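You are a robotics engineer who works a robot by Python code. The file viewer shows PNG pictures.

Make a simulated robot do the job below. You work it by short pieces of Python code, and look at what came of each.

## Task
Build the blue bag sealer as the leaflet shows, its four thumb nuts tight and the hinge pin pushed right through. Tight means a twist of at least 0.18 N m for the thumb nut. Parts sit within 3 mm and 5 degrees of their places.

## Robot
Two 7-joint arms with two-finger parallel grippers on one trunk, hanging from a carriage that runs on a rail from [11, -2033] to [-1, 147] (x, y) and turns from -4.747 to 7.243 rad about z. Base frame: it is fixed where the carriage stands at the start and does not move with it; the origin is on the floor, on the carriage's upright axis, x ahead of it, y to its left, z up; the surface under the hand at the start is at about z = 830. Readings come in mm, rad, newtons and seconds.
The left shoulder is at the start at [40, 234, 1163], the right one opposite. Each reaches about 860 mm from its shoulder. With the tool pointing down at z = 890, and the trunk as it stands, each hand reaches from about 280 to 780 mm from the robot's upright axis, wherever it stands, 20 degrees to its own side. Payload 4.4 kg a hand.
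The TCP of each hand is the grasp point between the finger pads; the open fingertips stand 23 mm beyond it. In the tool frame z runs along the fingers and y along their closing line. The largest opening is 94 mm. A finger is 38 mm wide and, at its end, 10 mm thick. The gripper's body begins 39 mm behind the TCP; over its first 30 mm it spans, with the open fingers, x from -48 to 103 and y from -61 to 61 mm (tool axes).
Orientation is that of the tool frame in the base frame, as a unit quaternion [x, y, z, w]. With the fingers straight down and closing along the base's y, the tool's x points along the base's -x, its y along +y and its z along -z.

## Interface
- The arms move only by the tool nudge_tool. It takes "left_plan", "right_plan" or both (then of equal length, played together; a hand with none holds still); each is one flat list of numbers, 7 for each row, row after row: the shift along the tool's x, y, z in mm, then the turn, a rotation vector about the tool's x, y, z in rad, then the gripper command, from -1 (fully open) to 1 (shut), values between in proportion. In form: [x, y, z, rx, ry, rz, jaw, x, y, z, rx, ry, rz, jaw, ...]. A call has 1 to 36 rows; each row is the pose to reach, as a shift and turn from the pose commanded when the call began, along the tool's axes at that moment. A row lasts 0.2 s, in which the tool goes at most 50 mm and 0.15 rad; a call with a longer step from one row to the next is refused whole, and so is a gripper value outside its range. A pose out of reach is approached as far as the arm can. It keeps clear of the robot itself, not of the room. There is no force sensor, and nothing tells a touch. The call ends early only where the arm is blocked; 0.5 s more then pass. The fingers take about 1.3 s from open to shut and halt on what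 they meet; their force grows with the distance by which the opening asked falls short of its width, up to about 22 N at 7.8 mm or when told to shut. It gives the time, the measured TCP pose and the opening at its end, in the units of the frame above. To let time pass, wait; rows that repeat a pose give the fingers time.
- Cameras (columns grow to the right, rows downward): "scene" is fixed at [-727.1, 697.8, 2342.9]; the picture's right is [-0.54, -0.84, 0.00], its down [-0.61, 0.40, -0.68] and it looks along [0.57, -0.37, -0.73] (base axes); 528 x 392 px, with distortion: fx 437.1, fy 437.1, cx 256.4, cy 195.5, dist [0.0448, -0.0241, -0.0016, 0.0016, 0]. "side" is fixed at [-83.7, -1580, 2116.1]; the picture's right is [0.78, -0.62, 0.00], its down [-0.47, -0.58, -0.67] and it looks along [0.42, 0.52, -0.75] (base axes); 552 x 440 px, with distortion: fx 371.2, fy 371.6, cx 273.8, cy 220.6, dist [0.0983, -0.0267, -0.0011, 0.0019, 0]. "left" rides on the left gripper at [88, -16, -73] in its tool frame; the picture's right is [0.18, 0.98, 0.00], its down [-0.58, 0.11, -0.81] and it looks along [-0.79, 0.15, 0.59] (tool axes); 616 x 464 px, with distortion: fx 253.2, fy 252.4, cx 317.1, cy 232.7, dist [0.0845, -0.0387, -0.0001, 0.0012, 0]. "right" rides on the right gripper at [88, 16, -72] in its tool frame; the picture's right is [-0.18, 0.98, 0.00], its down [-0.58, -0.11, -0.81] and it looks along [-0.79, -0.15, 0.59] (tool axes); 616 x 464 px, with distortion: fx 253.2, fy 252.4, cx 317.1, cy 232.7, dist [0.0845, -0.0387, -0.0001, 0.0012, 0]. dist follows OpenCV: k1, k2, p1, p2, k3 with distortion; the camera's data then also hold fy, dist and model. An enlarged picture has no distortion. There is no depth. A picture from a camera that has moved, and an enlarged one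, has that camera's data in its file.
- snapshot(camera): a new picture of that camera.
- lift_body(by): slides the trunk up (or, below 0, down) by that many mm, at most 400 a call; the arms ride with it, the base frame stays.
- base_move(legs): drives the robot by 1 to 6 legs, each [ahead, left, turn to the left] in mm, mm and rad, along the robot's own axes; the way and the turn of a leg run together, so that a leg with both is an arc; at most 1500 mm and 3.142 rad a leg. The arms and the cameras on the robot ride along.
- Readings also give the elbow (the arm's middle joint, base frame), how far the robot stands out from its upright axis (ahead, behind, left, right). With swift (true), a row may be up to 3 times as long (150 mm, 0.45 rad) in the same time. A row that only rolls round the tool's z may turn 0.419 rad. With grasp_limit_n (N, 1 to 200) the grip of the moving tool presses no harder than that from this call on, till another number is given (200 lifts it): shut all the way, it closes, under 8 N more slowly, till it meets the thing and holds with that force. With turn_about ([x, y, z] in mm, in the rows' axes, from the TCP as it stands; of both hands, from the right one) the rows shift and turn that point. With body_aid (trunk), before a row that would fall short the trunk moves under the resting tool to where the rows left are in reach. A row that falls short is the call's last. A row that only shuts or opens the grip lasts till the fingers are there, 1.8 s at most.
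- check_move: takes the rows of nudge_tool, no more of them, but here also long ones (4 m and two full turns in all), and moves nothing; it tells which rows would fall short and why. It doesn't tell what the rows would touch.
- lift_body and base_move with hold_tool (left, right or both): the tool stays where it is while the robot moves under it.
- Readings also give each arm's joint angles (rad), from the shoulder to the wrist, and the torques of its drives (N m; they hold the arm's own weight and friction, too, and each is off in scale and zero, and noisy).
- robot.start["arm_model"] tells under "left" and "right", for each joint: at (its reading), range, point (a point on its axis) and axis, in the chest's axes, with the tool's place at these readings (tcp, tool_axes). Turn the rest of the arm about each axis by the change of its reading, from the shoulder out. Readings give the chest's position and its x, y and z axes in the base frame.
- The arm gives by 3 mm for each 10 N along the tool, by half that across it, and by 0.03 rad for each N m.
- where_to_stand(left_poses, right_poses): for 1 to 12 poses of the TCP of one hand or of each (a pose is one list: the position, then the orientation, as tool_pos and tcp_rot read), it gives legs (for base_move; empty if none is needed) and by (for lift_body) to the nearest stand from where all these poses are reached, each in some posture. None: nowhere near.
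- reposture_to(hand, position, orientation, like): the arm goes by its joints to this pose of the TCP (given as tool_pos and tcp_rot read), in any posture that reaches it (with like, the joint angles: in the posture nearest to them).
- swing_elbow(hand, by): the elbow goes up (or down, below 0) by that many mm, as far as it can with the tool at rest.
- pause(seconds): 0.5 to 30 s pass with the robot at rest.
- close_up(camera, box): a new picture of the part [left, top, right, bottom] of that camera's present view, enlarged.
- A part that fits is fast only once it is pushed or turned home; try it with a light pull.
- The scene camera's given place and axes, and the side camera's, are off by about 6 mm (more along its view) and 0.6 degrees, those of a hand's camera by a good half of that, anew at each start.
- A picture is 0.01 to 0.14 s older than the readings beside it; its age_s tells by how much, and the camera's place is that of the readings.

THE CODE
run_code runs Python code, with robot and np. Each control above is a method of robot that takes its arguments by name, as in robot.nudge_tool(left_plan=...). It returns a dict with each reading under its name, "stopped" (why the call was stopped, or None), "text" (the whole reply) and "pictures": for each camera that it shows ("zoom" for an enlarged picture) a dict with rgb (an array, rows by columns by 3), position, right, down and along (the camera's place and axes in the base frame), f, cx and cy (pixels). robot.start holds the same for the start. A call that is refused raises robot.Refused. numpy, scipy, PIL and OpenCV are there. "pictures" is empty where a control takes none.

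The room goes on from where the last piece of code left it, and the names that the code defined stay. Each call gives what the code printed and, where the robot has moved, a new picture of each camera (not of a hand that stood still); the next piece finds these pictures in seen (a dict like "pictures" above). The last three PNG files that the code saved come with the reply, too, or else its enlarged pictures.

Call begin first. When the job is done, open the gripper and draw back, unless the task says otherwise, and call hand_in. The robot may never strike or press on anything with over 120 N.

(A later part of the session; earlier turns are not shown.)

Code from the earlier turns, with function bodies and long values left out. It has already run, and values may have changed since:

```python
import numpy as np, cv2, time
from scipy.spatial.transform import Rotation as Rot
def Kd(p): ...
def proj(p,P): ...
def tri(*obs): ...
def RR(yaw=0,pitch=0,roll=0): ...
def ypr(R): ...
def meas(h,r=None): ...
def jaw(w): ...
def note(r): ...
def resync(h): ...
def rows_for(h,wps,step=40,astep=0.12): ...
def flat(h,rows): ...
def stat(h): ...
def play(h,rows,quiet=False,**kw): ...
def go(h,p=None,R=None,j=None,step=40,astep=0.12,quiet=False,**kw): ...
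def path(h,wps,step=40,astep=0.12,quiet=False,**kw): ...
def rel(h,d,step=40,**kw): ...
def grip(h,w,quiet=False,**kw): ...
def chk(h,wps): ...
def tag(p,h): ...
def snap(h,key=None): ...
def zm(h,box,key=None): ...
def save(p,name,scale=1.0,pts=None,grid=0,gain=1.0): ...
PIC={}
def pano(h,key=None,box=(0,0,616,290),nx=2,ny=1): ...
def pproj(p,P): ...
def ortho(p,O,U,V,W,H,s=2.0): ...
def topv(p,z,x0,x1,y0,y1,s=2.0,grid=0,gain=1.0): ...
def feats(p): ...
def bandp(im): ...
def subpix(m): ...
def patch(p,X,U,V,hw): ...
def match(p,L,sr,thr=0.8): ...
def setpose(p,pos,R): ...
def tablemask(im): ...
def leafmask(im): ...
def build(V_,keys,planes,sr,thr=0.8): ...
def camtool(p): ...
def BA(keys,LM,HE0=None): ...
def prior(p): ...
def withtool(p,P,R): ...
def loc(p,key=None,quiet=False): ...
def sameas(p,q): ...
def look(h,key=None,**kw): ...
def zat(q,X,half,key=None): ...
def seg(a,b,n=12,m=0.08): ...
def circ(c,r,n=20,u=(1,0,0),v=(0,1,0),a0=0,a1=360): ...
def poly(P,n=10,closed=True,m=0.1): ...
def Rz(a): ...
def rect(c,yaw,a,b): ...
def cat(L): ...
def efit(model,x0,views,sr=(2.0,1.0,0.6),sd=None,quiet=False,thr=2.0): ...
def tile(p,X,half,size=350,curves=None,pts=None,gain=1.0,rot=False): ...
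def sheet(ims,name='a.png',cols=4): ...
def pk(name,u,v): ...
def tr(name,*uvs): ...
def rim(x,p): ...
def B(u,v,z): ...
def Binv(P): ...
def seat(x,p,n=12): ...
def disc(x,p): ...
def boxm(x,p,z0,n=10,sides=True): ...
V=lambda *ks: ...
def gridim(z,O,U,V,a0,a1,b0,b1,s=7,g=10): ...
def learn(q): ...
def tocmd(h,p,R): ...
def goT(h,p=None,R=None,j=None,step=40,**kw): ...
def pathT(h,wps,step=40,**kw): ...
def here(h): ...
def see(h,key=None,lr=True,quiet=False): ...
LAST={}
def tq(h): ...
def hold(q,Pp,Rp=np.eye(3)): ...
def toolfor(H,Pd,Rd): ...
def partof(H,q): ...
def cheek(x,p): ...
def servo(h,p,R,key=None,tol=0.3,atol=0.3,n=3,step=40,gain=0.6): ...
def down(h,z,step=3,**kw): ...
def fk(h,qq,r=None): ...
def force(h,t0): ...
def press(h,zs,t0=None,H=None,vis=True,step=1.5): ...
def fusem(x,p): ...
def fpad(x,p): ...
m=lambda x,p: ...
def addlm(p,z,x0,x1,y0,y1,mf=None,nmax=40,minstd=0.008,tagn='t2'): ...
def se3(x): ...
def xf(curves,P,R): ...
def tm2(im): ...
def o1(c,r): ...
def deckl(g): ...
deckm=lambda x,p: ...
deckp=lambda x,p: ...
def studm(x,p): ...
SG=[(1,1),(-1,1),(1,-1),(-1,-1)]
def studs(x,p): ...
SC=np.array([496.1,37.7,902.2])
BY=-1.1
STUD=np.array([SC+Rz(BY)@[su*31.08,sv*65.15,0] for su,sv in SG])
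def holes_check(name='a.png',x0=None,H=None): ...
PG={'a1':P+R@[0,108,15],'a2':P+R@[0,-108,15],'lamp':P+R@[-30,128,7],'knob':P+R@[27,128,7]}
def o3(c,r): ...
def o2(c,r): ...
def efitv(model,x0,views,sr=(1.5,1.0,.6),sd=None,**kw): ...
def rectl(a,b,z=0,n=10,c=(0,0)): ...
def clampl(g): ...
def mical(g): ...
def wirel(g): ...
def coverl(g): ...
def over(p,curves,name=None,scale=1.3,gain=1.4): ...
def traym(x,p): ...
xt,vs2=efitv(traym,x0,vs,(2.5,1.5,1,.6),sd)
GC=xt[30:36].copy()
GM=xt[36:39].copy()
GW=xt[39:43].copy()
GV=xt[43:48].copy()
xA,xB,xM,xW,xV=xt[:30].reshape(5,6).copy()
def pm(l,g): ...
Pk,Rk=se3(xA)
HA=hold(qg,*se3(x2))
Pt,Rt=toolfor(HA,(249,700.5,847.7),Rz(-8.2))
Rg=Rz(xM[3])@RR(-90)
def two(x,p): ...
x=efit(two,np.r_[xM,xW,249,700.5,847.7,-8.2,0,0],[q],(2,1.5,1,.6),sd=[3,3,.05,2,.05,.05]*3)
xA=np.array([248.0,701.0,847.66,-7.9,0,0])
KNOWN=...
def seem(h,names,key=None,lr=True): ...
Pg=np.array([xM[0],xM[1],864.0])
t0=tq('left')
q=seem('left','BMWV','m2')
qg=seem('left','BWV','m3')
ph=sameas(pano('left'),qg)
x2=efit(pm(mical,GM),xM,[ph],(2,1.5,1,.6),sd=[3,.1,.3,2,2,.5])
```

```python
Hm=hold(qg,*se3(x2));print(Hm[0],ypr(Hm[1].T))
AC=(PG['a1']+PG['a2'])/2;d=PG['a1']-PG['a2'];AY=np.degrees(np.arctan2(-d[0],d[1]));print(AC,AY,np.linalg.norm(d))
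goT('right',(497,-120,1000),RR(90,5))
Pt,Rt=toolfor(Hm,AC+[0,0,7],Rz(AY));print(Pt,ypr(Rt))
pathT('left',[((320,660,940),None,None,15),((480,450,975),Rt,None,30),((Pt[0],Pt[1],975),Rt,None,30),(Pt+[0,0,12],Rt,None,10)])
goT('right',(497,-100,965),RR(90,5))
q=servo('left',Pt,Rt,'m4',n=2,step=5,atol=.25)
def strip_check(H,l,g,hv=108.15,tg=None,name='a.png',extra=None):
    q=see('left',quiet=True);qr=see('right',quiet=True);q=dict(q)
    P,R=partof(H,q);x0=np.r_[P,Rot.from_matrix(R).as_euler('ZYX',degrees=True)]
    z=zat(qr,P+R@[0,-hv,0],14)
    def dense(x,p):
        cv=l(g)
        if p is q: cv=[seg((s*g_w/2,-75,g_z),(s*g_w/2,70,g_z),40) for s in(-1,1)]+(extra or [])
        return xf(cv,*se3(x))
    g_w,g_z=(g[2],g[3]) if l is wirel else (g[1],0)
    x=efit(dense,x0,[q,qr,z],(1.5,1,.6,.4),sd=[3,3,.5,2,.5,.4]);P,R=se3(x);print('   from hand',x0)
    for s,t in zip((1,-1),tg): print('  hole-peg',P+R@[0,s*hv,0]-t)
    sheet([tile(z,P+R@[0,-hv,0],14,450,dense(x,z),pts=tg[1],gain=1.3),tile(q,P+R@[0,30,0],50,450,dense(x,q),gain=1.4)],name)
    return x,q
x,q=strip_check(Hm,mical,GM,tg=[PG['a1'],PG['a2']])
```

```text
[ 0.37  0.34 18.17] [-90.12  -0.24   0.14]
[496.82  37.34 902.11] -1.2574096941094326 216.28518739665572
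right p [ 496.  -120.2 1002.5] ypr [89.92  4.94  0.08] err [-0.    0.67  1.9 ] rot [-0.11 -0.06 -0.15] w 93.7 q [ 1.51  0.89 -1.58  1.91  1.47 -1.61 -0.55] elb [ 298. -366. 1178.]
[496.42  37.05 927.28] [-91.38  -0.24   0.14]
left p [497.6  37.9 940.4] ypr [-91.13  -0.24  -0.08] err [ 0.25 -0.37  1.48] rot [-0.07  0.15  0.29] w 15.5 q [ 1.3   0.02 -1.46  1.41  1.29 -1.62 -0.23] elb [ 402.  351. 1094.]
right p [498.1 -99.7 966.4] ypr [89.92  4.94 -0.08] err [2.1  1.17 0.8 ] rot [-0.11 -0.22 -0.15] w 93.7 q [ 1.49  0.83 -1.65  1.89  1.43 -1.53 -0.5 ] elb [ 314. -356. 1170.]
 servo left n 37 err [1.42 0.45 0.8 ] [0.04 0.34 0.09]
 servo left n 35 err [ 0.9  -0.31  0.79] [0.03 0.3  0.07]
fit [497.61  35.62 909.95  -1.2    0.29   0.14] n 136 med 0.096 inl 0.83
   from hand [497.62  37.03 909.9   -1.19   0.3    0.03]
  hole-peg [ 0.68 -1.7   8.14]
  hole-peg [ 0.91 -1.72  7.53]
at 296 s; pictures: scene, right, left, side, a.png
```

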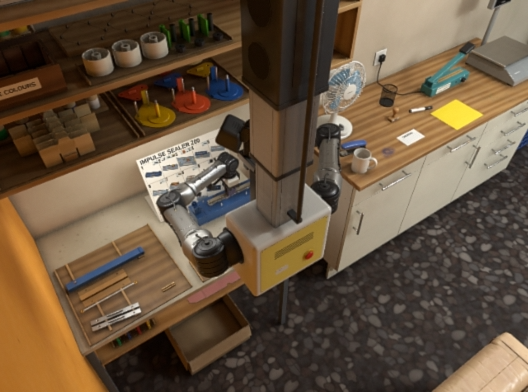

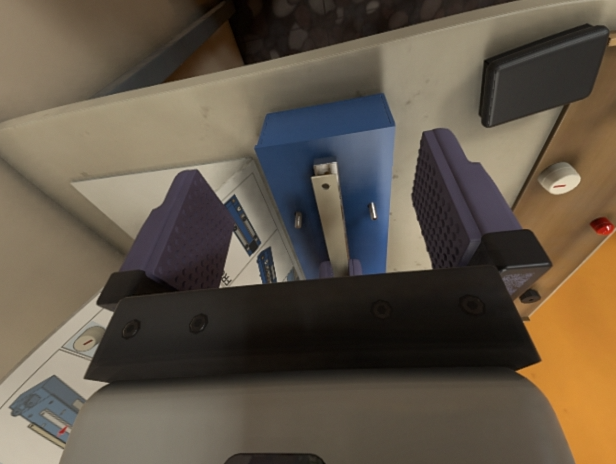

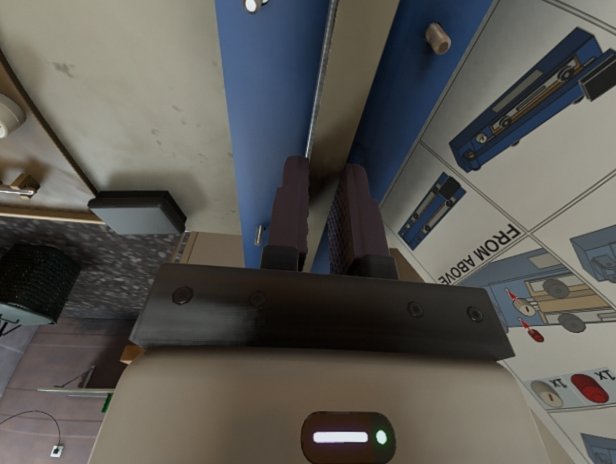

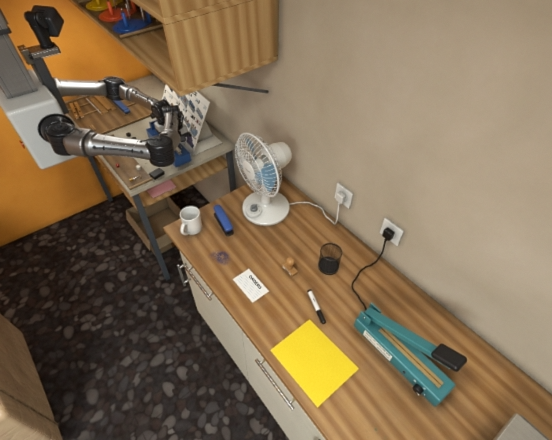

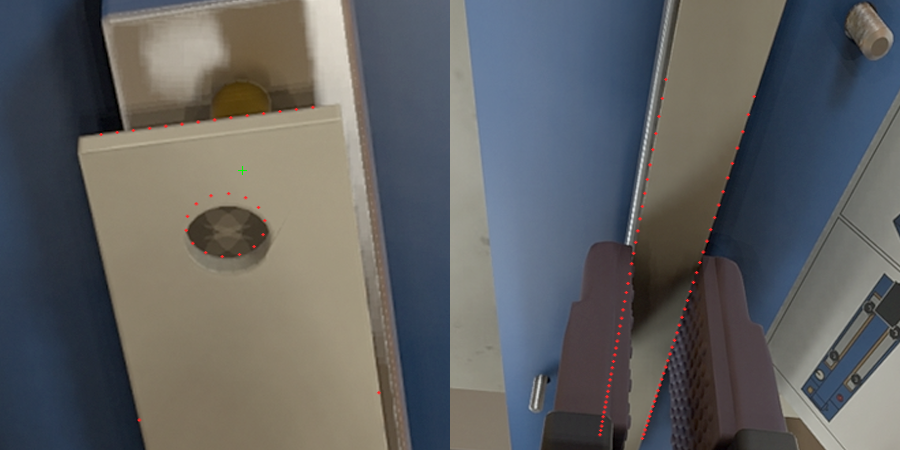

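```python
lib13=r'''
def holev(c,r,t,p,P,R,n=10):
    "a hole as seen through: near half of the top rim, far half of the bottom rim (local curves)"
    d=R.T@(p['position']-(P+R@np.array(c,float)));a=np.degrees(np.arctan2(d[1],d[0]))
    return [circ(c,r,n,a0=a-70,a1=a+70),circ(np.array(c,float)-[0,0,t],r,n,a0=a+110,a1=a+250)]
def strip_check(H,kind,tg,name='a.png'):
    q=dict(see('left',quiet=True));qr=see('right',quiet=True);hv=65.15 if kind=='C' else 108.15
    P0,R0_=partof(H,q);x0=np.r_[P0,Rot.from_matrix(R0_).as_euler('ZYX',degrees=True)]
    z=zat(qr,P0+R0_@[0,-hv,0],14)
    w,zt,t,r,L={'M':(16.05,0,1.5,2.6,116.1),'W':(5.04,-.38,1.4,2.6,None),'C':(18,0,3,3.1,90.1)}[kind]
    def dense(x,p):
        if p is q:
            cv=[seg((s*w/2,-75,zt),(s*w/2,70,zt),40) for s in(-1,1)]
            if kind=='C': cv=[seg((s*w/2,15,zt),(s*w/2,75,zt),20) for s in(-1,1)]+holev((0,hv,0),r,t,p,P0,R0_)
        elif p is z:
            cv=holev((0,-hv,0),r,t,p,P0,R0_)+[seg((s*w/2,-hv+8,zt),(s*w/2,-hv+18,zt),8) for s in(-1,1)]
            cv+=[seg((-w/2,-L,-t),(w/2,-L,-t),10)] if L else [circ((0,-hv,-t),6,10,a0=200,a1=340)]
        else: cv=[seg((s*w/2,-hv+8,zt),(s*w/2,-20,zt),20) for s in(-1,1)]
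        return xf(cv,*se3(x))
    x=efit(dense,x0,[q,qr,z],(1.5,1,.6,.4),sd=[3,3,.3,2,.3,.2]);P,R=se3(x);print('   from hand',x0)
    for s,t_ in zip((1,-1),tg): print('  hole-peg',P+R@[0,s*hv,0]-t_)
    sheet([tile(z,P+R@[0,-hv,0],14,450,dense(x,z),pts=tg[1],gain=1.3),tile(q,P+R@[0,45,0],45,450,dense(x,q),pts=tg[0],gain=1.4)],name)
    return x,q
'''
open('lib13.py','w').write(lib13); exec(lib13)
AP=[PG['a1'],PG['a2']]
rel('left',(-0.8,0.4,-4.7),step=2,quiet=True)
x,q=strip_check(Hm,'M',AP)
```

```text
fit [496.77  37.1  905.38  -1.22   0.27   0.01] n 154 med 0.102 inl 0.81
   from hand [496.73  37.62 905.33  -1.17   0.28   0.02]
  hole-peg [-0.12 -0.23  3.34]
  hole-peg [ 0.03 -0.25  3.21]
at 297 s; pictures: scene, left, side, a.png
```

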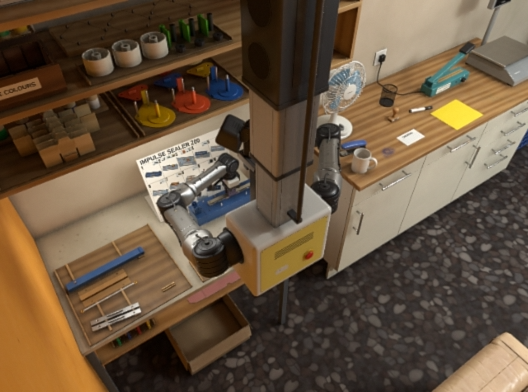

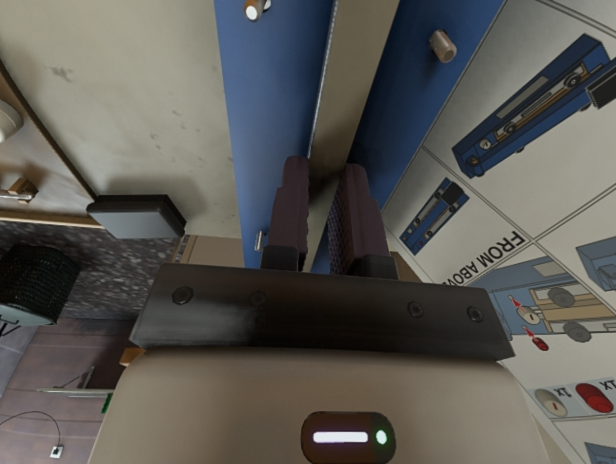

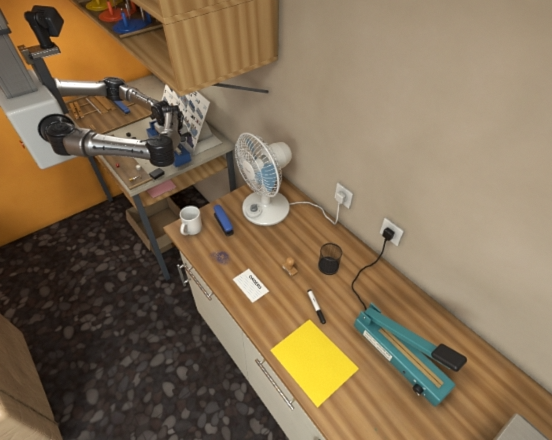

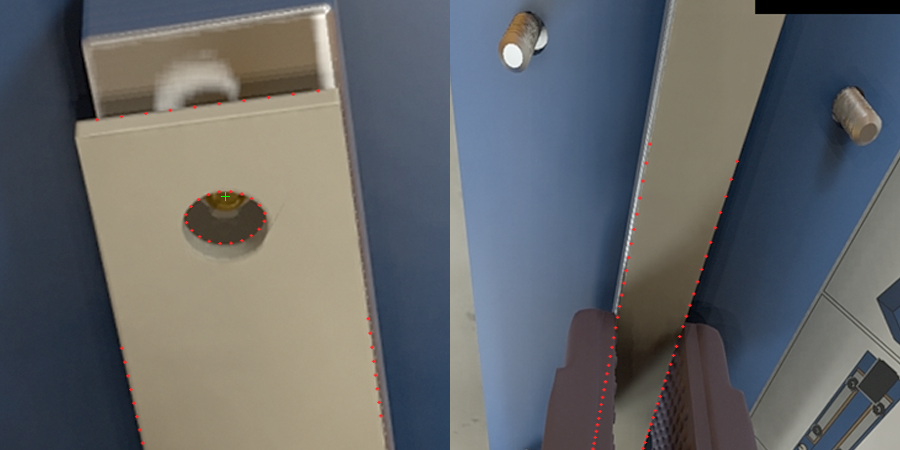

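```python
z0=q['true'][0][2];t0=press('left',[z0-3,z0-5.5,z0-7],vis=False)
x,q=strip_check(Hm,'M',AP)
```

```text
aim 920.5 read [497.1  38.4 920.6]  F [ 0.07 -0.05 -0.55] w 15.5
 aim 918.0 read [495.7  38.5 918.1]  F [-0.18  0.07 -0.06] w 15.5
 aim 916.5 read [497.4  37.2 916. ]  F [-0.28  0.48 -0.58] w 15.5
fit [496.55  37.05 899.01  -1.2    0.26   0.04] n 151 med 0.044 inl 0.93
   from hand [496.45  37.55 899.01  -1.15   0.26   0.03]
  hole-peg [-0.37 -0.28 -2.98]
  hole-peg [-0.17 -0.3  -3.22]
at 298 s; pictures: scene, left, side, a.png
```

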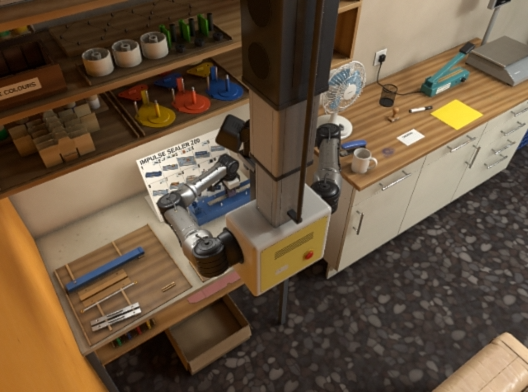

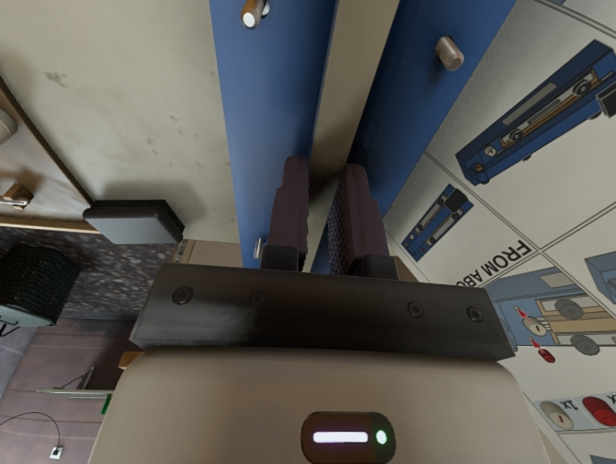

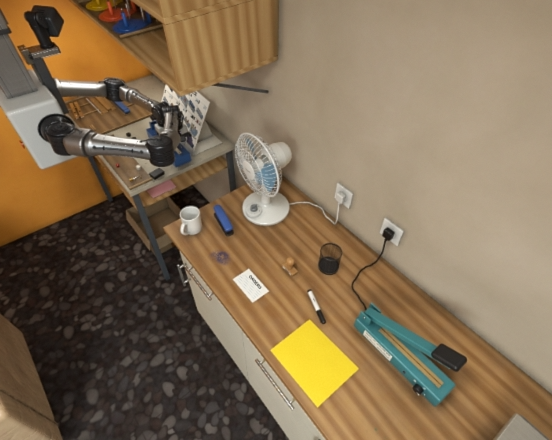

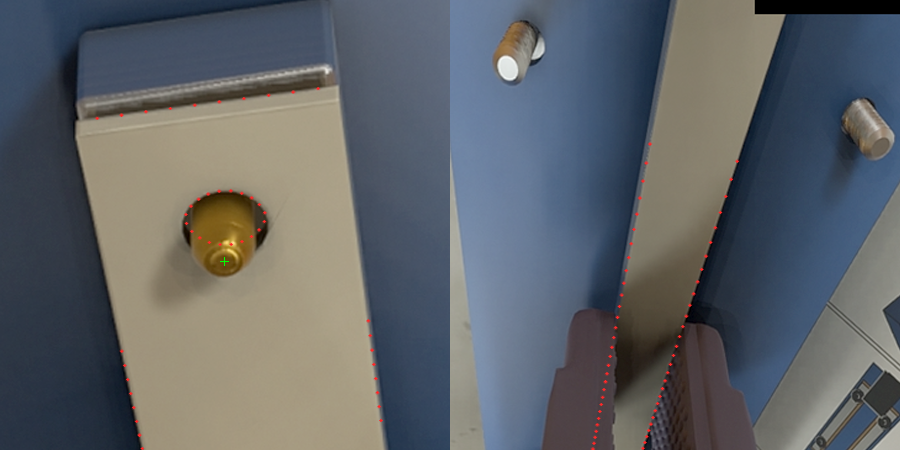

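```python
grip('left',26);rel('left',(0,0,20),step=6,quiet=True);pathT('left',[((496,110,975),RR(-90,5))])
q=see('left','m5');qr=see('right','m5r')
Z=[zat(q,AP[0],14),zat(qr,AP[1],14)]
x=efit(pm(mical,GM),(*AC[:2],896.2,AY,0,0),[q,qr]+Z,(1.2,.8,.5))
ims=[tile(z,X,14,450,pm(mical,GM)(x,z),pts=X,gain=1.3) for z,X in zip(Z,AP)]
goT('right',(497,-120,1000),RR(90,5))
Rg=Rz(xW[3])@RR(-90)
pathT('left',[((480,450,975),RR(-90),jaw(15)),((xW[0],xW[1],940),Rg),((xW[0],xW[1],885),Rg,None,15)])
q=seem('left','BWV','w1');sheet(ims)
over(q,sum([KNOWN[n]() for n in 'BWV'],[]),'b.png')
```

```text
left p [495.1  38.7 915.5] ypr [-91.14  -0.4    0.25] err [-0.6   0.3   0.77] rot [-0.23  0.03  0.29] w 26.4 q [ 1.26  0.03 -1.49  1.4   1.25 -1.58 -0.24] elb [ 396.  352. 1080.]
left p [494.2 112.4 973.3] ypr [-90.06   4.7    0.48] err [-1.36  1.26  0.75] rot [-0.33 -0.09  0.05] w 26.4 q [ 1.34  0.19 -1.44  1.6   1.32 -1.74 -0.19] elb [ 403.  412. 1112.]
loc left n 42 / 42 true [495.41 111.24 974.24] [-90.08   4.67   0.54] d [ 0.64 -0.34  1.25]
loc right n 29 / 29 true [497.79 -99.39 966.09] [89.86  4.93 -0.1 ] d [ 0.44  0.24 -0.06]
fit [496.7   39.71 898.14  -0.77   1.14   2.89] n 147 med 0.106 inl 0.8
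right p [ 496.9 -122.9 1000. ] ypr [89.92  4.94 -0.08] err [ 1.69 -1.42  0.49] rot [-0.04 -0.33 -0.28] w 93.7 q [ 1.53  0.89 -1.61  1.91  1.48 -1.59 -0.55] elb [ 301. -368. 1180.]
left p [331.5 690.1 882.8] ypr [-88.22   0.08  -0.08] err [-0.01 -0.99 -0.51] rot [-0.29 -0.06 -0.15] w 15.1 q [ 0.99  1.64 -1.46  1.92  1.44 -1.12 -1.23] elb [  45.  746. 1189.]
seem [330.55 690.   883.24] [-88.19   0.2   -0.1 ] d [-0.65 -0.12  0.17]
at 308 s; pictures: scene, right, left, side, a.png, b.png
```

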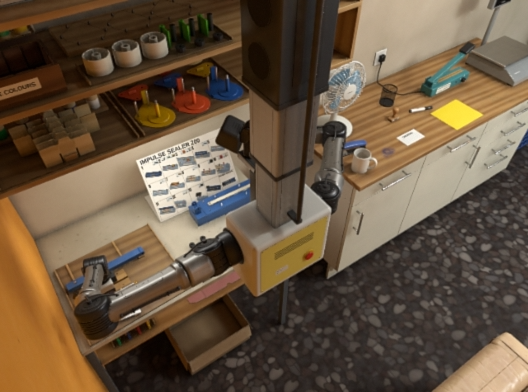

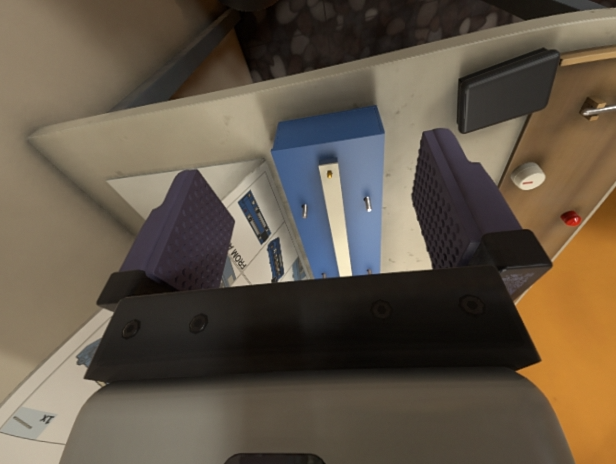

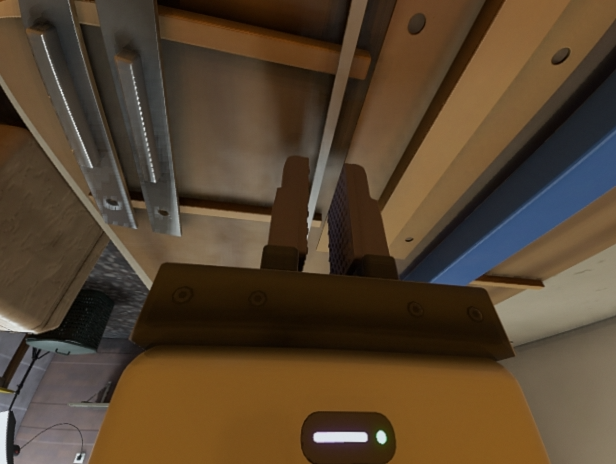

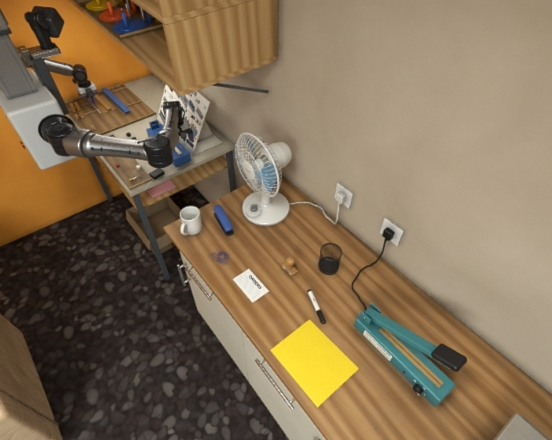

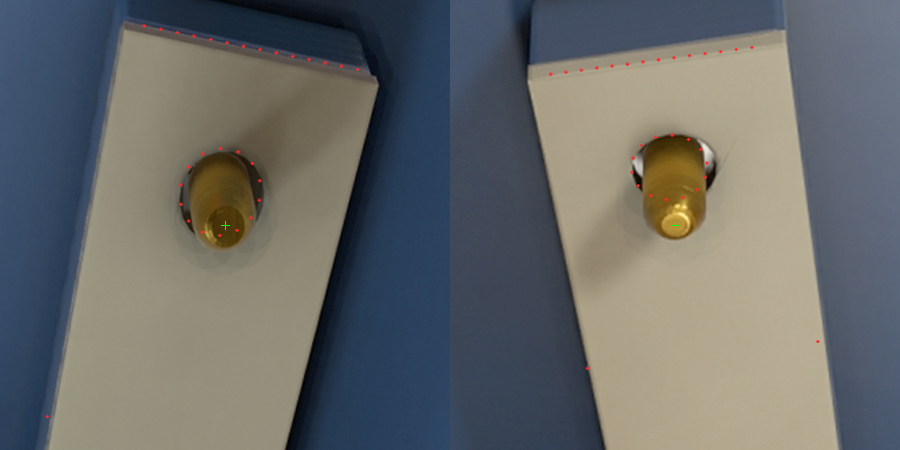

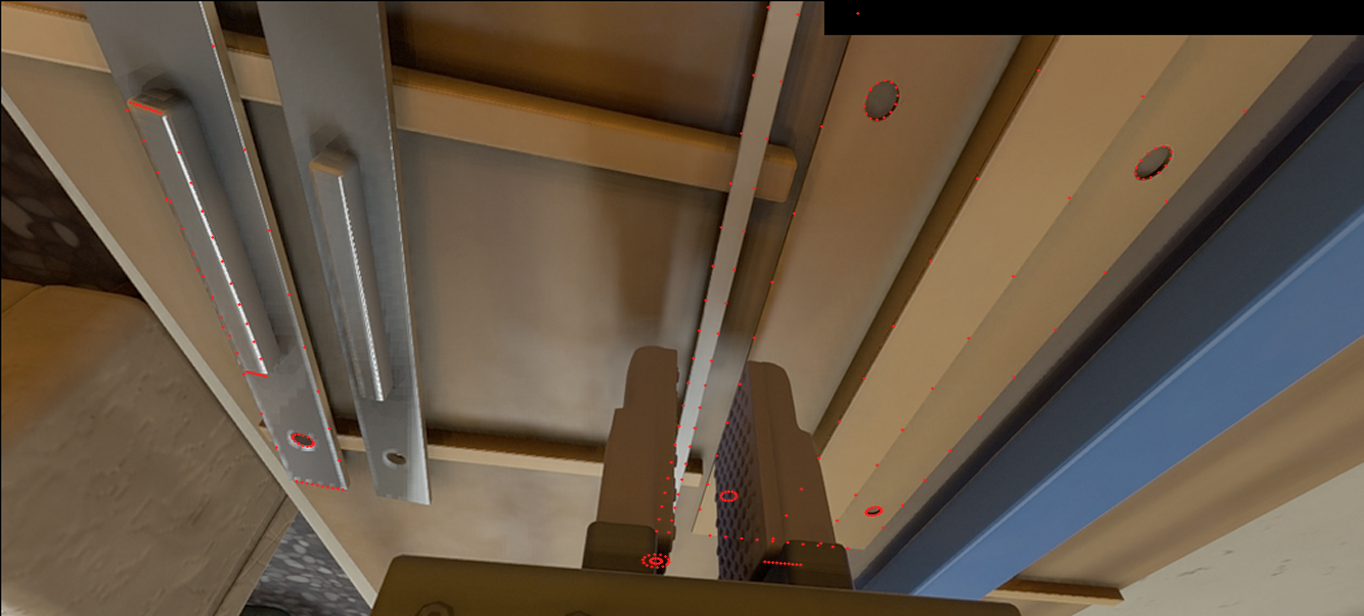

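```python
Pg=np.array([xW[0],xW[1],864.4])
goT('left',Pg+[0,0,7],Rg,step=6,quiet=True);q=seem('left','BWV')
t0=tq('left');goT('left',Pg,Rg,step=3,quiet=True);q=seem('left','BWV','w2');print(force('left',t0))
grip('left',8.5,quiet=True);grip('left',1.5)
qg=seem('left','BV','w3')
rel('left',(0,0,6),step=1.5,quiet=True);rel('left',(0,0,24),step=5)
ph=sameas(pano('left'),qg)
wm=lambda x,p:xf([seg((s*2.52,12,-.38),(s*2.52,70,-.38),40) for s in(-1,1)],*se3(x))
x2=efit(wm,xW,[ph],(2,1.5,1,.6),sd=[3,.1,.3,2,.1,.5])
z=zat(qg,np.array(xW[:3])+[0,20,0],25)
sheet([tile(ph,np.array(xW[:3])+[0,30,0],50,500,wm(x2,0),gain=1.6),tile(z,np.array(xW[:3])+[0,20,0],25,500,wm(x2,0),gain=1.6)])
```

```text
seem [331.22 691.64 871.84] [-88.21   0.2   -0.  ] d [-0.17 -0.21 -0.26]
seem [331.64 691.27 865.32] [-87.63  -0.2   -0.3 ] d [-0.04  0.01  0.  ]
[ 0.72  0.55 -1.76]
left p [332.3 691.9 864.8] ypr [-87.65  -0.08  -0.24] err [-0.17  0.07  0.76] rot [-0.05  0.22  0.1 ] w 4.4 q [ 0.96  1.62 -1.48  1.89  1.43 -1.08 -1.23] elb [  50.  750. 1183.]
seem [331.62 691.23 865.13] [-87.63  -0.12  -0.3 ] d [-0.05 -0.04  0.01]
left p [332.3 690.6 895.2] ypr [-87.65  -0.24  -0.25] err [-0.17 -1.23  1.16] rot [-0.22  0.21  0.1 ] w 4.4 q [ 0.99  1.65 -1.43  1.92  1.46 -1.15 -1.23] elb [  40.  745. 1194.]
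fit [331.98 691.19 846.16   2.5   -0.     0.12] n 78 med 0.061 inl 0.96
at 315 s; pictures: scene, left, side, a.png
```

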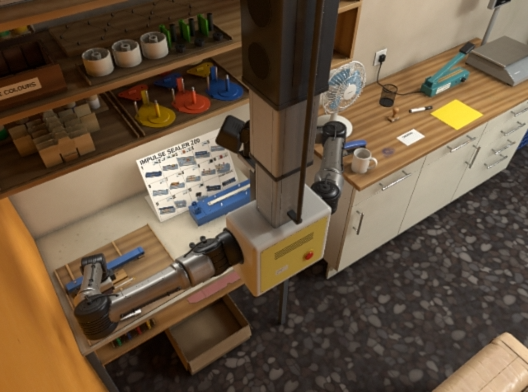

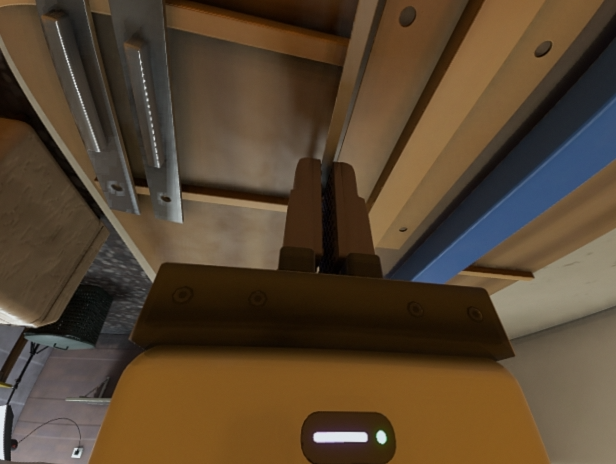

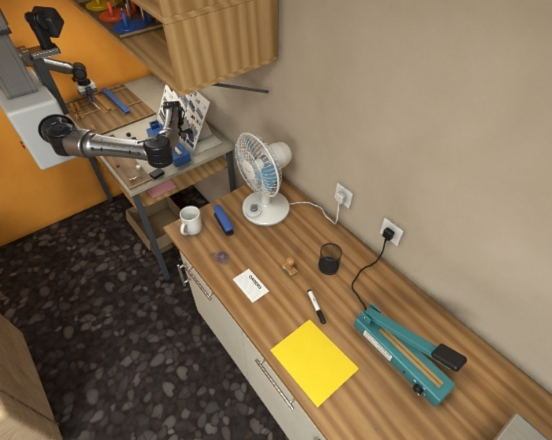

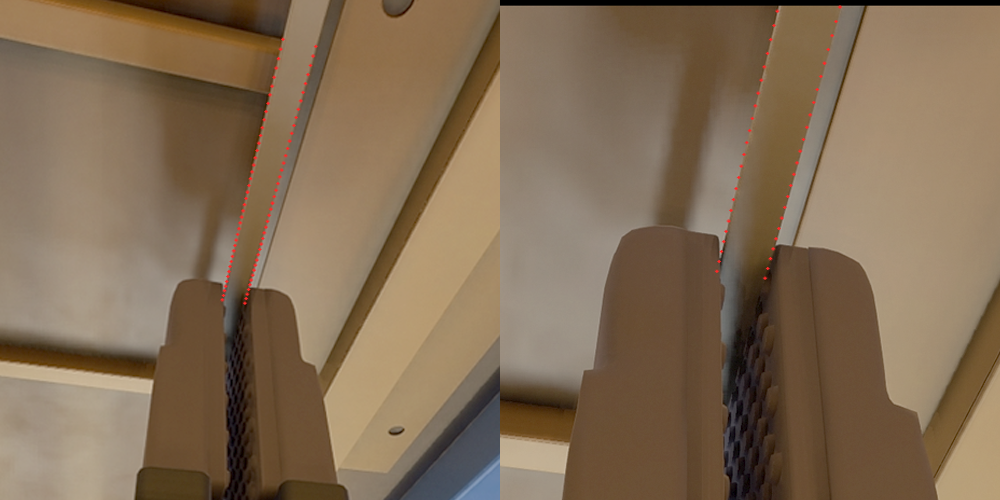

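```python
Hw=hold(qg,*se3(x2));print(Hw[0],ypr(Hw[1].T))
Pt,Rt=toolfor(Hw,AC+[0,0,7],Rz(AY));print(Pt,ypr(Rt))
pathT('left',[((345,660,940),None,None,15),((480,450,975),Rt,None,25),((Pt[0],Pt[1],975),Rt,None,25),(Pt+[0,0,12],Rt,None,10)])
goT('right',(497,-100,965),RR(90,5))
q=servo('left',Pt,Rt,'w4',n=2,step=5,atol=.25)
x,q=strip_check(Hw,'W',AP)
```

```text
[-0.02  0.45 18.96] [-90.13  -0.24  -0.3 ]
[496.47  37.44 928.07] [-91.39  -0.24  -0.3 ]
left p [497.7  37.8 940.7] ypr [-91.3   -0.24  -0.08] err [ 0.39 -0.25  1.72] rot [-0.11  0.05  0.21] w 4.4 q [ 1.3   0.02 -1.47  1.41  1.29 -1.61 -0.23] elb [ 401.  352. 1098.]
right p [ 496.3 -102.5  965.7] ypr [90.32  5.11 -0.07] err [ 1.09 -1.02  1.19] rot [-0.21 -0.31  0.12] w 93.7 q [ 1.47  0.84 -1.63  1.89  1.42 -1.54 -0.51] elb [ 310. -354. 1163.]
 servo left n 36 err [ 1.13 -0.17 -0.06] [ 0.11 -0.1   0.09]
 servo left n 39 err [ 1.14 -0.2   0.46] [ 0.1  -0.13  0.07]
fit [497.88  37.2  909.59  -1.21  -0.13   0.11] n 129 med 0.107 inl 0.9
   from hand [498.    37.17 909.57  -1.19  -0.12   0.11]
  hole-peg [ 0.97 -0.13  7.72]
  hole-peg [ 1.15 -0.15  7.23]
at 324 s; pictures: scene, right, left, side, a.png
```

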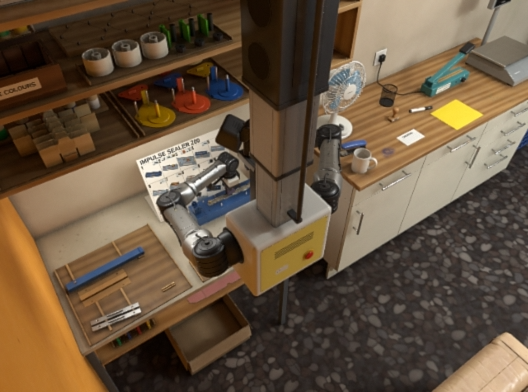

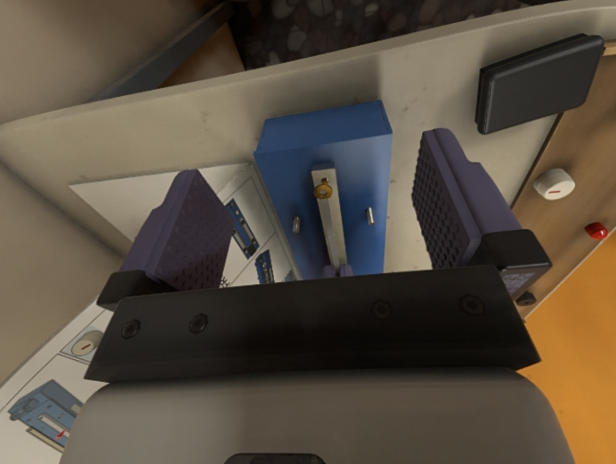

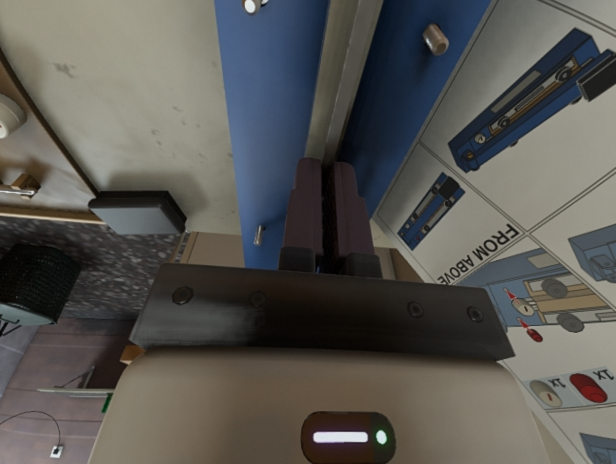

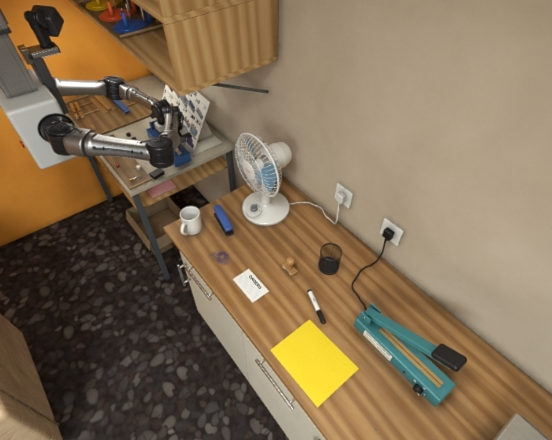

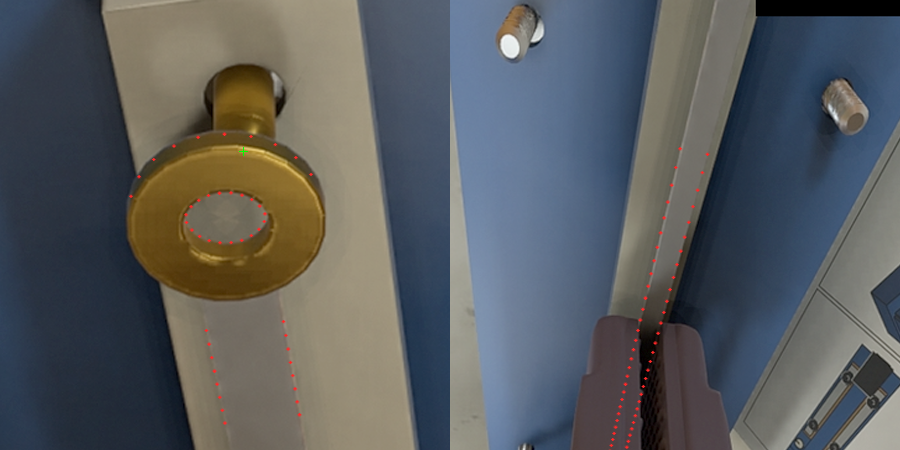

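```python
rel('left',(-0.8,0.1,-4.3),step=2,quiet=True)
x,q=strip_check(Hw,'W',AP,'b.png')
if np.abs(x[:2]-AC[:2]).max()<0.7:
    z0=q['true'][0][2];t0=press('left',[z0-3,z0-5,z0-6.3],vis=False)
    x,q=strip_check(Hw,'W',AP)
```

```text
fit [496.57  37.08 905.38  -1.25  -0.14   0.07] n 128 med 0.064 inl 0.93
   from hand [496.66  37.09 905.34  -1.2   -0.13   0.09]
  hole-peg [-0.26 -0.24  3.45]
  hole-peg [-0.23 -0.26  3.08]
 aim 921.3 read [497.1  37.5 922.1]  F [ 0.4  -0.44 -1.03] w 4.4
 aim 919.3 read [497.7  36.6 918.6]  F [ 0.24 -0.19 -0.43] w 4.4
 aim 918.0 read [497.2  37.5 918.2]  F [-0.03  0.28  0.06] w 4.4
fit [496.79  36.74 899.76  -1.32  -0.12   0.08] n 126 med 0.04 inl 0.94
   from hand [496.85  37.02 899.75  -1.22  -0.11   0.08]
  hole-peg [ 0.09 -0.59 -2.15]
  hole-peg [-0.15 -0.6  -2.54]
at 327 s; pictures: scene, left, side, b.png, a.png
```

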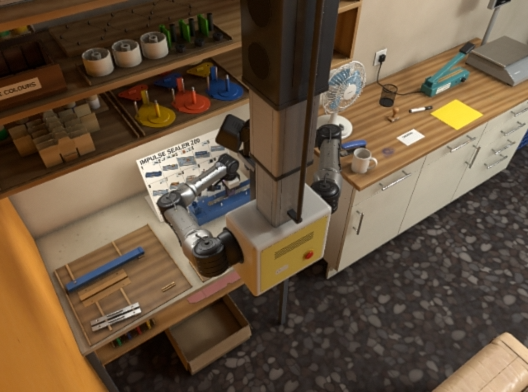

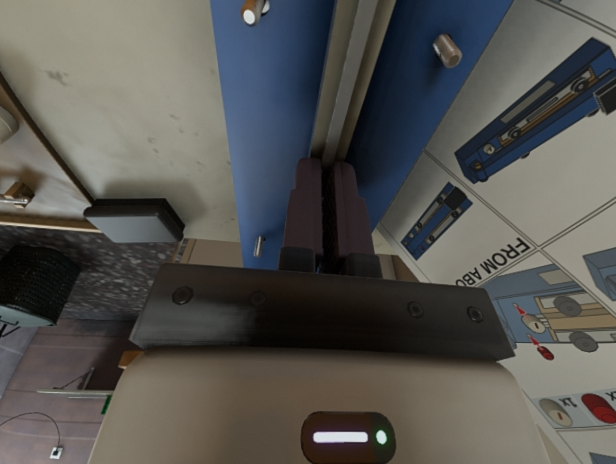

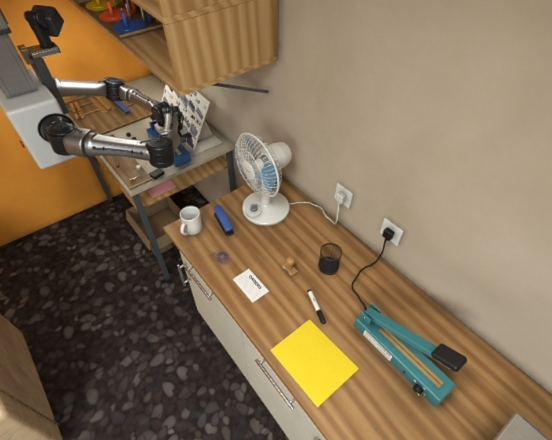

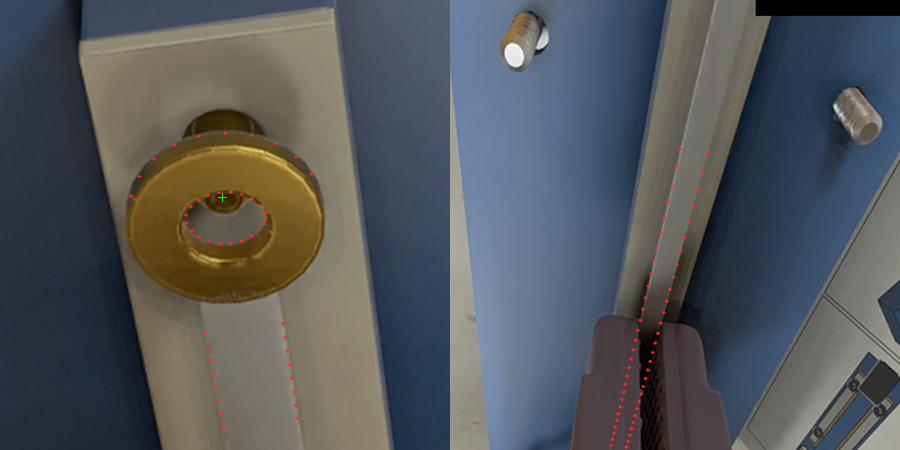

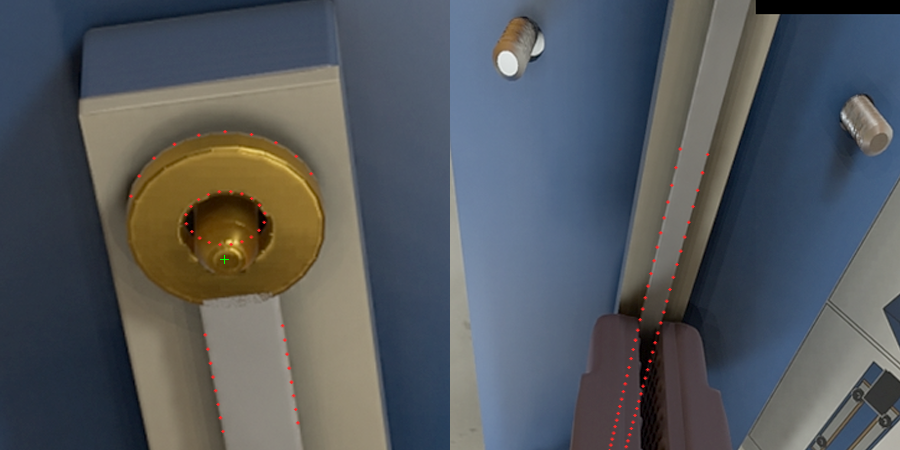

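```python
rel('left',(0,0,-0.8),step=1,quiet=True)
grip('left',14);rel('left',(0,0,20),step=6,quiet=True);pathT('left',[((496,140,965),RR(-90,0))])
q=see('left','w5');qr=see('right','w5r')
Z=[zat(q,AP[0],14),zat(qr,AP[1],14)]
ims=[tile(z,X,14,450,[circ(X-[0,0,4.5],6)],pts=X,gain=1.3) for z,X in zip(Z,AP)]
goT('right',(497,-120,1000),RR(90,5))
Rg=Rz(xV[3])@RR(-90)
pathT('left',[((480,450,975),RR(-90),jaw(34)),((xV[0],xV[1],940),Rg),((xV[0],xV[1],885),Rg,None,15)])
q=seem('left','BV','v1');sheet(ims)
over(q,sum([KNOWN[n]() for n in 'BV'],[]),'b.png',1.0)
```

```text
left p [497.2  37.4 918.1] ypr [-91.3   -0.08  -0.08] err [ 1.36 -0.85  2.48] rot [0.06 0.04 0.21] w 14.1 q [ 1.27  0.02 -1.49  1.39  1.26 -1.59 -0.24] elb [ 396.  350. 1086.]
left p [495.2 139.5 964.5] ypr [-90.32  -0.24  -0.08] err [-0.18 -1.65  1.79] rot [-0.26  0.24 -0.17] w 14.3 q [ 1.32  0.29 -1.43  1.68  1.34 -1.65 -0.22] elb [ 395.  450. 1107.]
loc left n 49 / 51 true [495.58 139.23 964.29] [-90.36  -0.23  -0.03] d [-0.48  0.01  0.2 ]
loc right n 23 / 23 true [ 495.86 -103.94  965.03] [90.21  5.08 -0.  ] d [ 0.8  -0.1   0.55]
right p [ 495.8 -117.4 1000.3] ypr [89.92  4.94 -0.08] err [-0.56  0.15  0.83] rot [-0.12 -0.33 -0.07] w 93.7 q [ 1.52  0.88 -1.59  1.9   1.48 -1.59 -0.55] elb [ 301. -365. 1180.]
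left p [385.7 696.  883.7] ypr [-87.73   0.     0.  ] err [-0.49  0.93  0.28] rot [-0.25  0.19  0.09] w 34.3 q [ 1.02  1.51 -1.41  1.76  1.46 -1.2  -1.26] elb [  86.  743. 1169.]
seem [385.06 695.22 883.56] [-87.83  -0.01  -0.05] d [-0.35 -0.09  0.09]
at 336 s; pictures: scene, right, left, side, a.png, b.png
```

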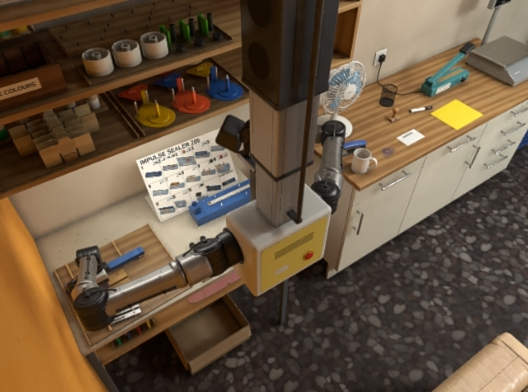

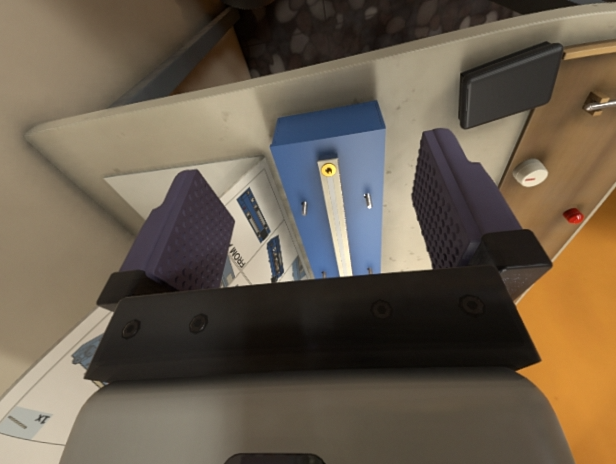

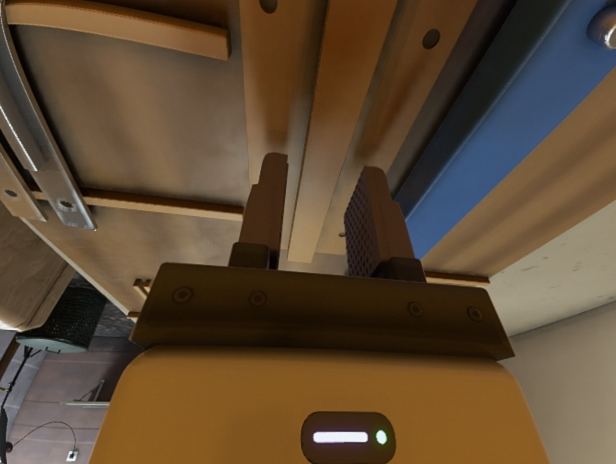

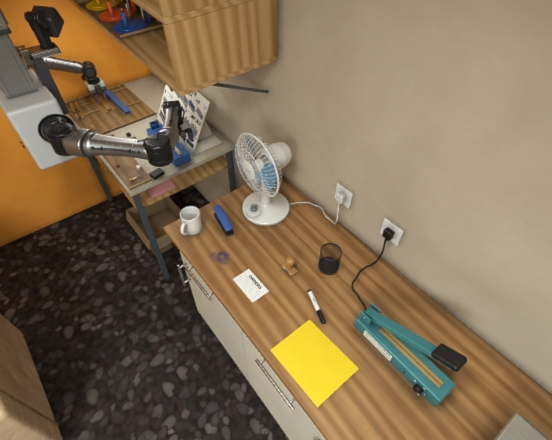

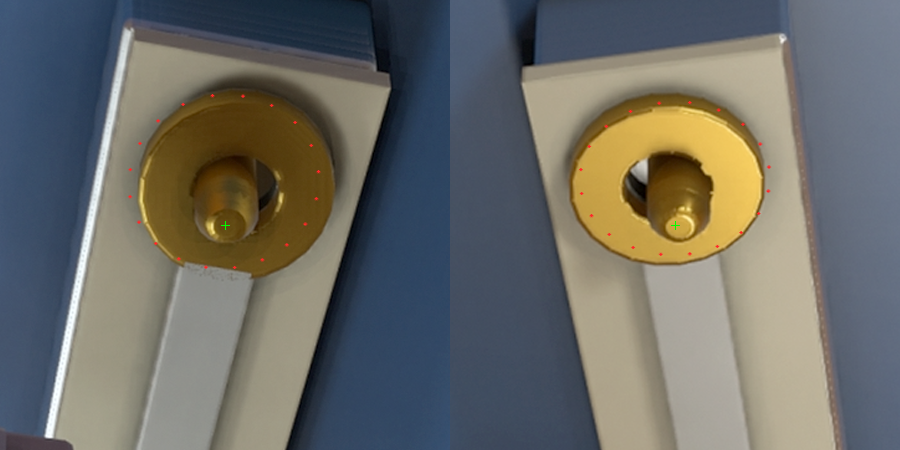

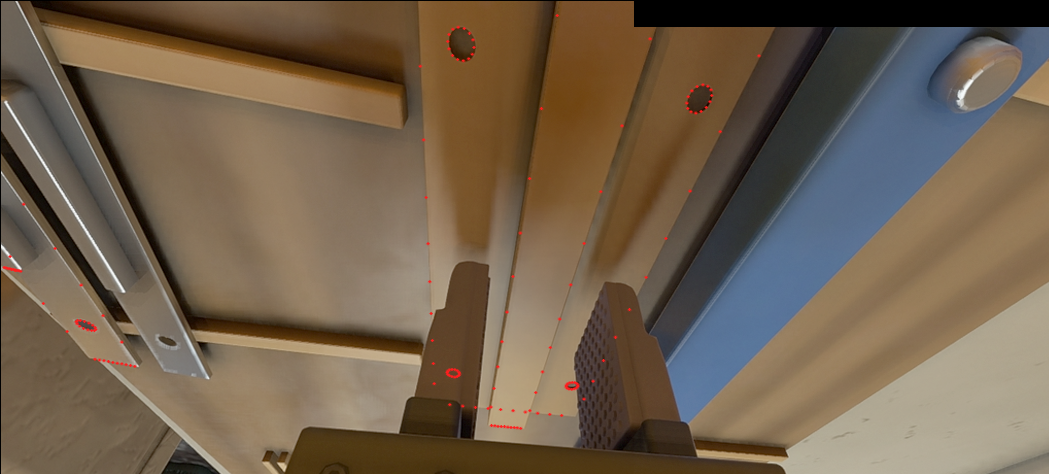

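```python
Pg=np.array(xV[:3])+Rz(xV[3])@[0,5,24.0]
goT('left',Pg+[0,0,6],Rg,step=6,quiet=True);q=seem('left','BV')
t0=tq('left');goT('left',Pg,Rg,step=3,quiet=True);print(force('left',t0))
grip('left',None,grasp_limit_n=12)
qg=seem('left','B','v2')
rel('left',(0,0,6),step=2,quiet=True);rel('left',(0,0,24),step=6,quiet=True)
ph=sameas(pano('left'),qg)
x2=efit(pm(coverl,GV),xV,[ph],(2,1.5,1,.6),sd=[3,3,.5,2,.5,.5])
Hv=hold(qg,*se3(x2));print(Hv[0],ypr(Hv[1].T))
Pt,Rt=toolfor(Hv,SC+[0,0,8],Rz(BY));print(Pt,ypr(Rt))
pathT('left',[((400,660,945),None,None,15),((480,450,975),Rt,None,30),((Pt[0],Pt[1],975),Rt,None,30),(Pt+[0,0,12],Rt,None,10)])
goT('right',(497,-90,975),RR(90,5))
q=servo('left',Pt,Rt,'v4',n=1,step=5,atol=.25)
def holes_check(H,t=1.2,name='a.png'):
    q=see('left',quiet=True);qr=see('right',quiet=True)
    P0,R0_=partof(H,q);x0=np.r_[P0,Rot.from_matrix(R0_).as_euler('ZYX',degrees=True)]
    Hc=[P0+R0_@[su*31.05,sv*65.2,0] for su,sv in SG]
    Z=[zat(q,Hc[0],8),zat(q,Hc[1],8),zat(qr,Hc[2],8),zat(qr,Hc[3],8)]
    def hm(x,p):
        i=[id(z) for z in Z].index(id(p));su,sv=SG[i]
        return xf(holev((su*31.05,sv*65.2,0),x[6],t,p,P0,R0_),*se3(x))
    x=efit(hm,np.r_[x0,3.1],Z,(1,.6,.4),sd=[3,3,.5,2,.3,.3,.3]);P,R=se3(x);print('   from hand',x0)
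    for i,(su,sv) in enumerate(SG): print('  hole-stud',P+R@[su*31.05,sv*65.2,0]-STUD[i])
    sheet([tile(z,X,7,300,hm(x,z),pts=STUD[i],gain=1.4) for i,(z,X) in enumerate(zip(Z,Hc))],name)
    return x,q
x,q=holes_check(Hv)
```

```text
seem [386.83 696.17 868.38] [-87.77   0.05   0.02] d [-0.15  0.06 -0.2 ]
[-0.07  0.17  0.19]
left p [386.4 697.6 862.6] ypr [-88.22   0.16   0.16] err [-0.37 -2.36  0.74] rot [-0.04  0.06  0.06] w 20.7 q [ 0.99  1.49 -1.43  1.72  1.45 -1.15 -1.28] elb [  96.  743. 1161.]
seem [386.63 698.27 862.43] [-88.26   0.1    0.13] d [-0.    0.03 -0.05]
fit [387.35 692.5  838.35   1.79  -0.13   0.15] n 72 med 0.133 inl 0.81
[-5.83  0.49 24.07] [-90.05  -0.05  -0.01]
[495.73  43.56 934.26] [-91.15  -0.05  -0.01]
left p [496.4  44.6 947. ] ypr [-91.13  -0.08   0.41] err [ 0.54 -0.65  1.31] rot [-0.13 -0.32  0.04] w 20.7 q [ 1.31  0.04 -1.47  1.44  1.29 -1.62 -0.21] elb [ 405.  358. 1100.]
right p [498.2 -88.1 974.7] ypr [89.76  5.19 -0.01] err [ 1.84 -0.55  0.23] rot [-0.37 -0.25 -0.24] w 93.7 q [ 1.5   0.81 -1.64  1.89  1.44 -1.55 -0.48] elb [ 321. -346. 1168.]
 servo left n 35 err [-0.13  0.97  1.07] [-0.   -0.32  0.03]
fit [496.04  38.62 911.34  -1.07  -0.28  -0.08   3.06] n 78 med 0.054 inl 0.97
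   from hand [496.11  38.66 911.26  -1.06  -0.32   0.  ]
  hole-stud [-0.12  0.98  9.19]
  hole-stud [-0.06  0.95  8.89]
  hole-stud [-0.06  0.88  9.39]
  hole-stud [0.   0.85 9.08]
at 350 s; pictures: scene, right, left, side, a.png
```

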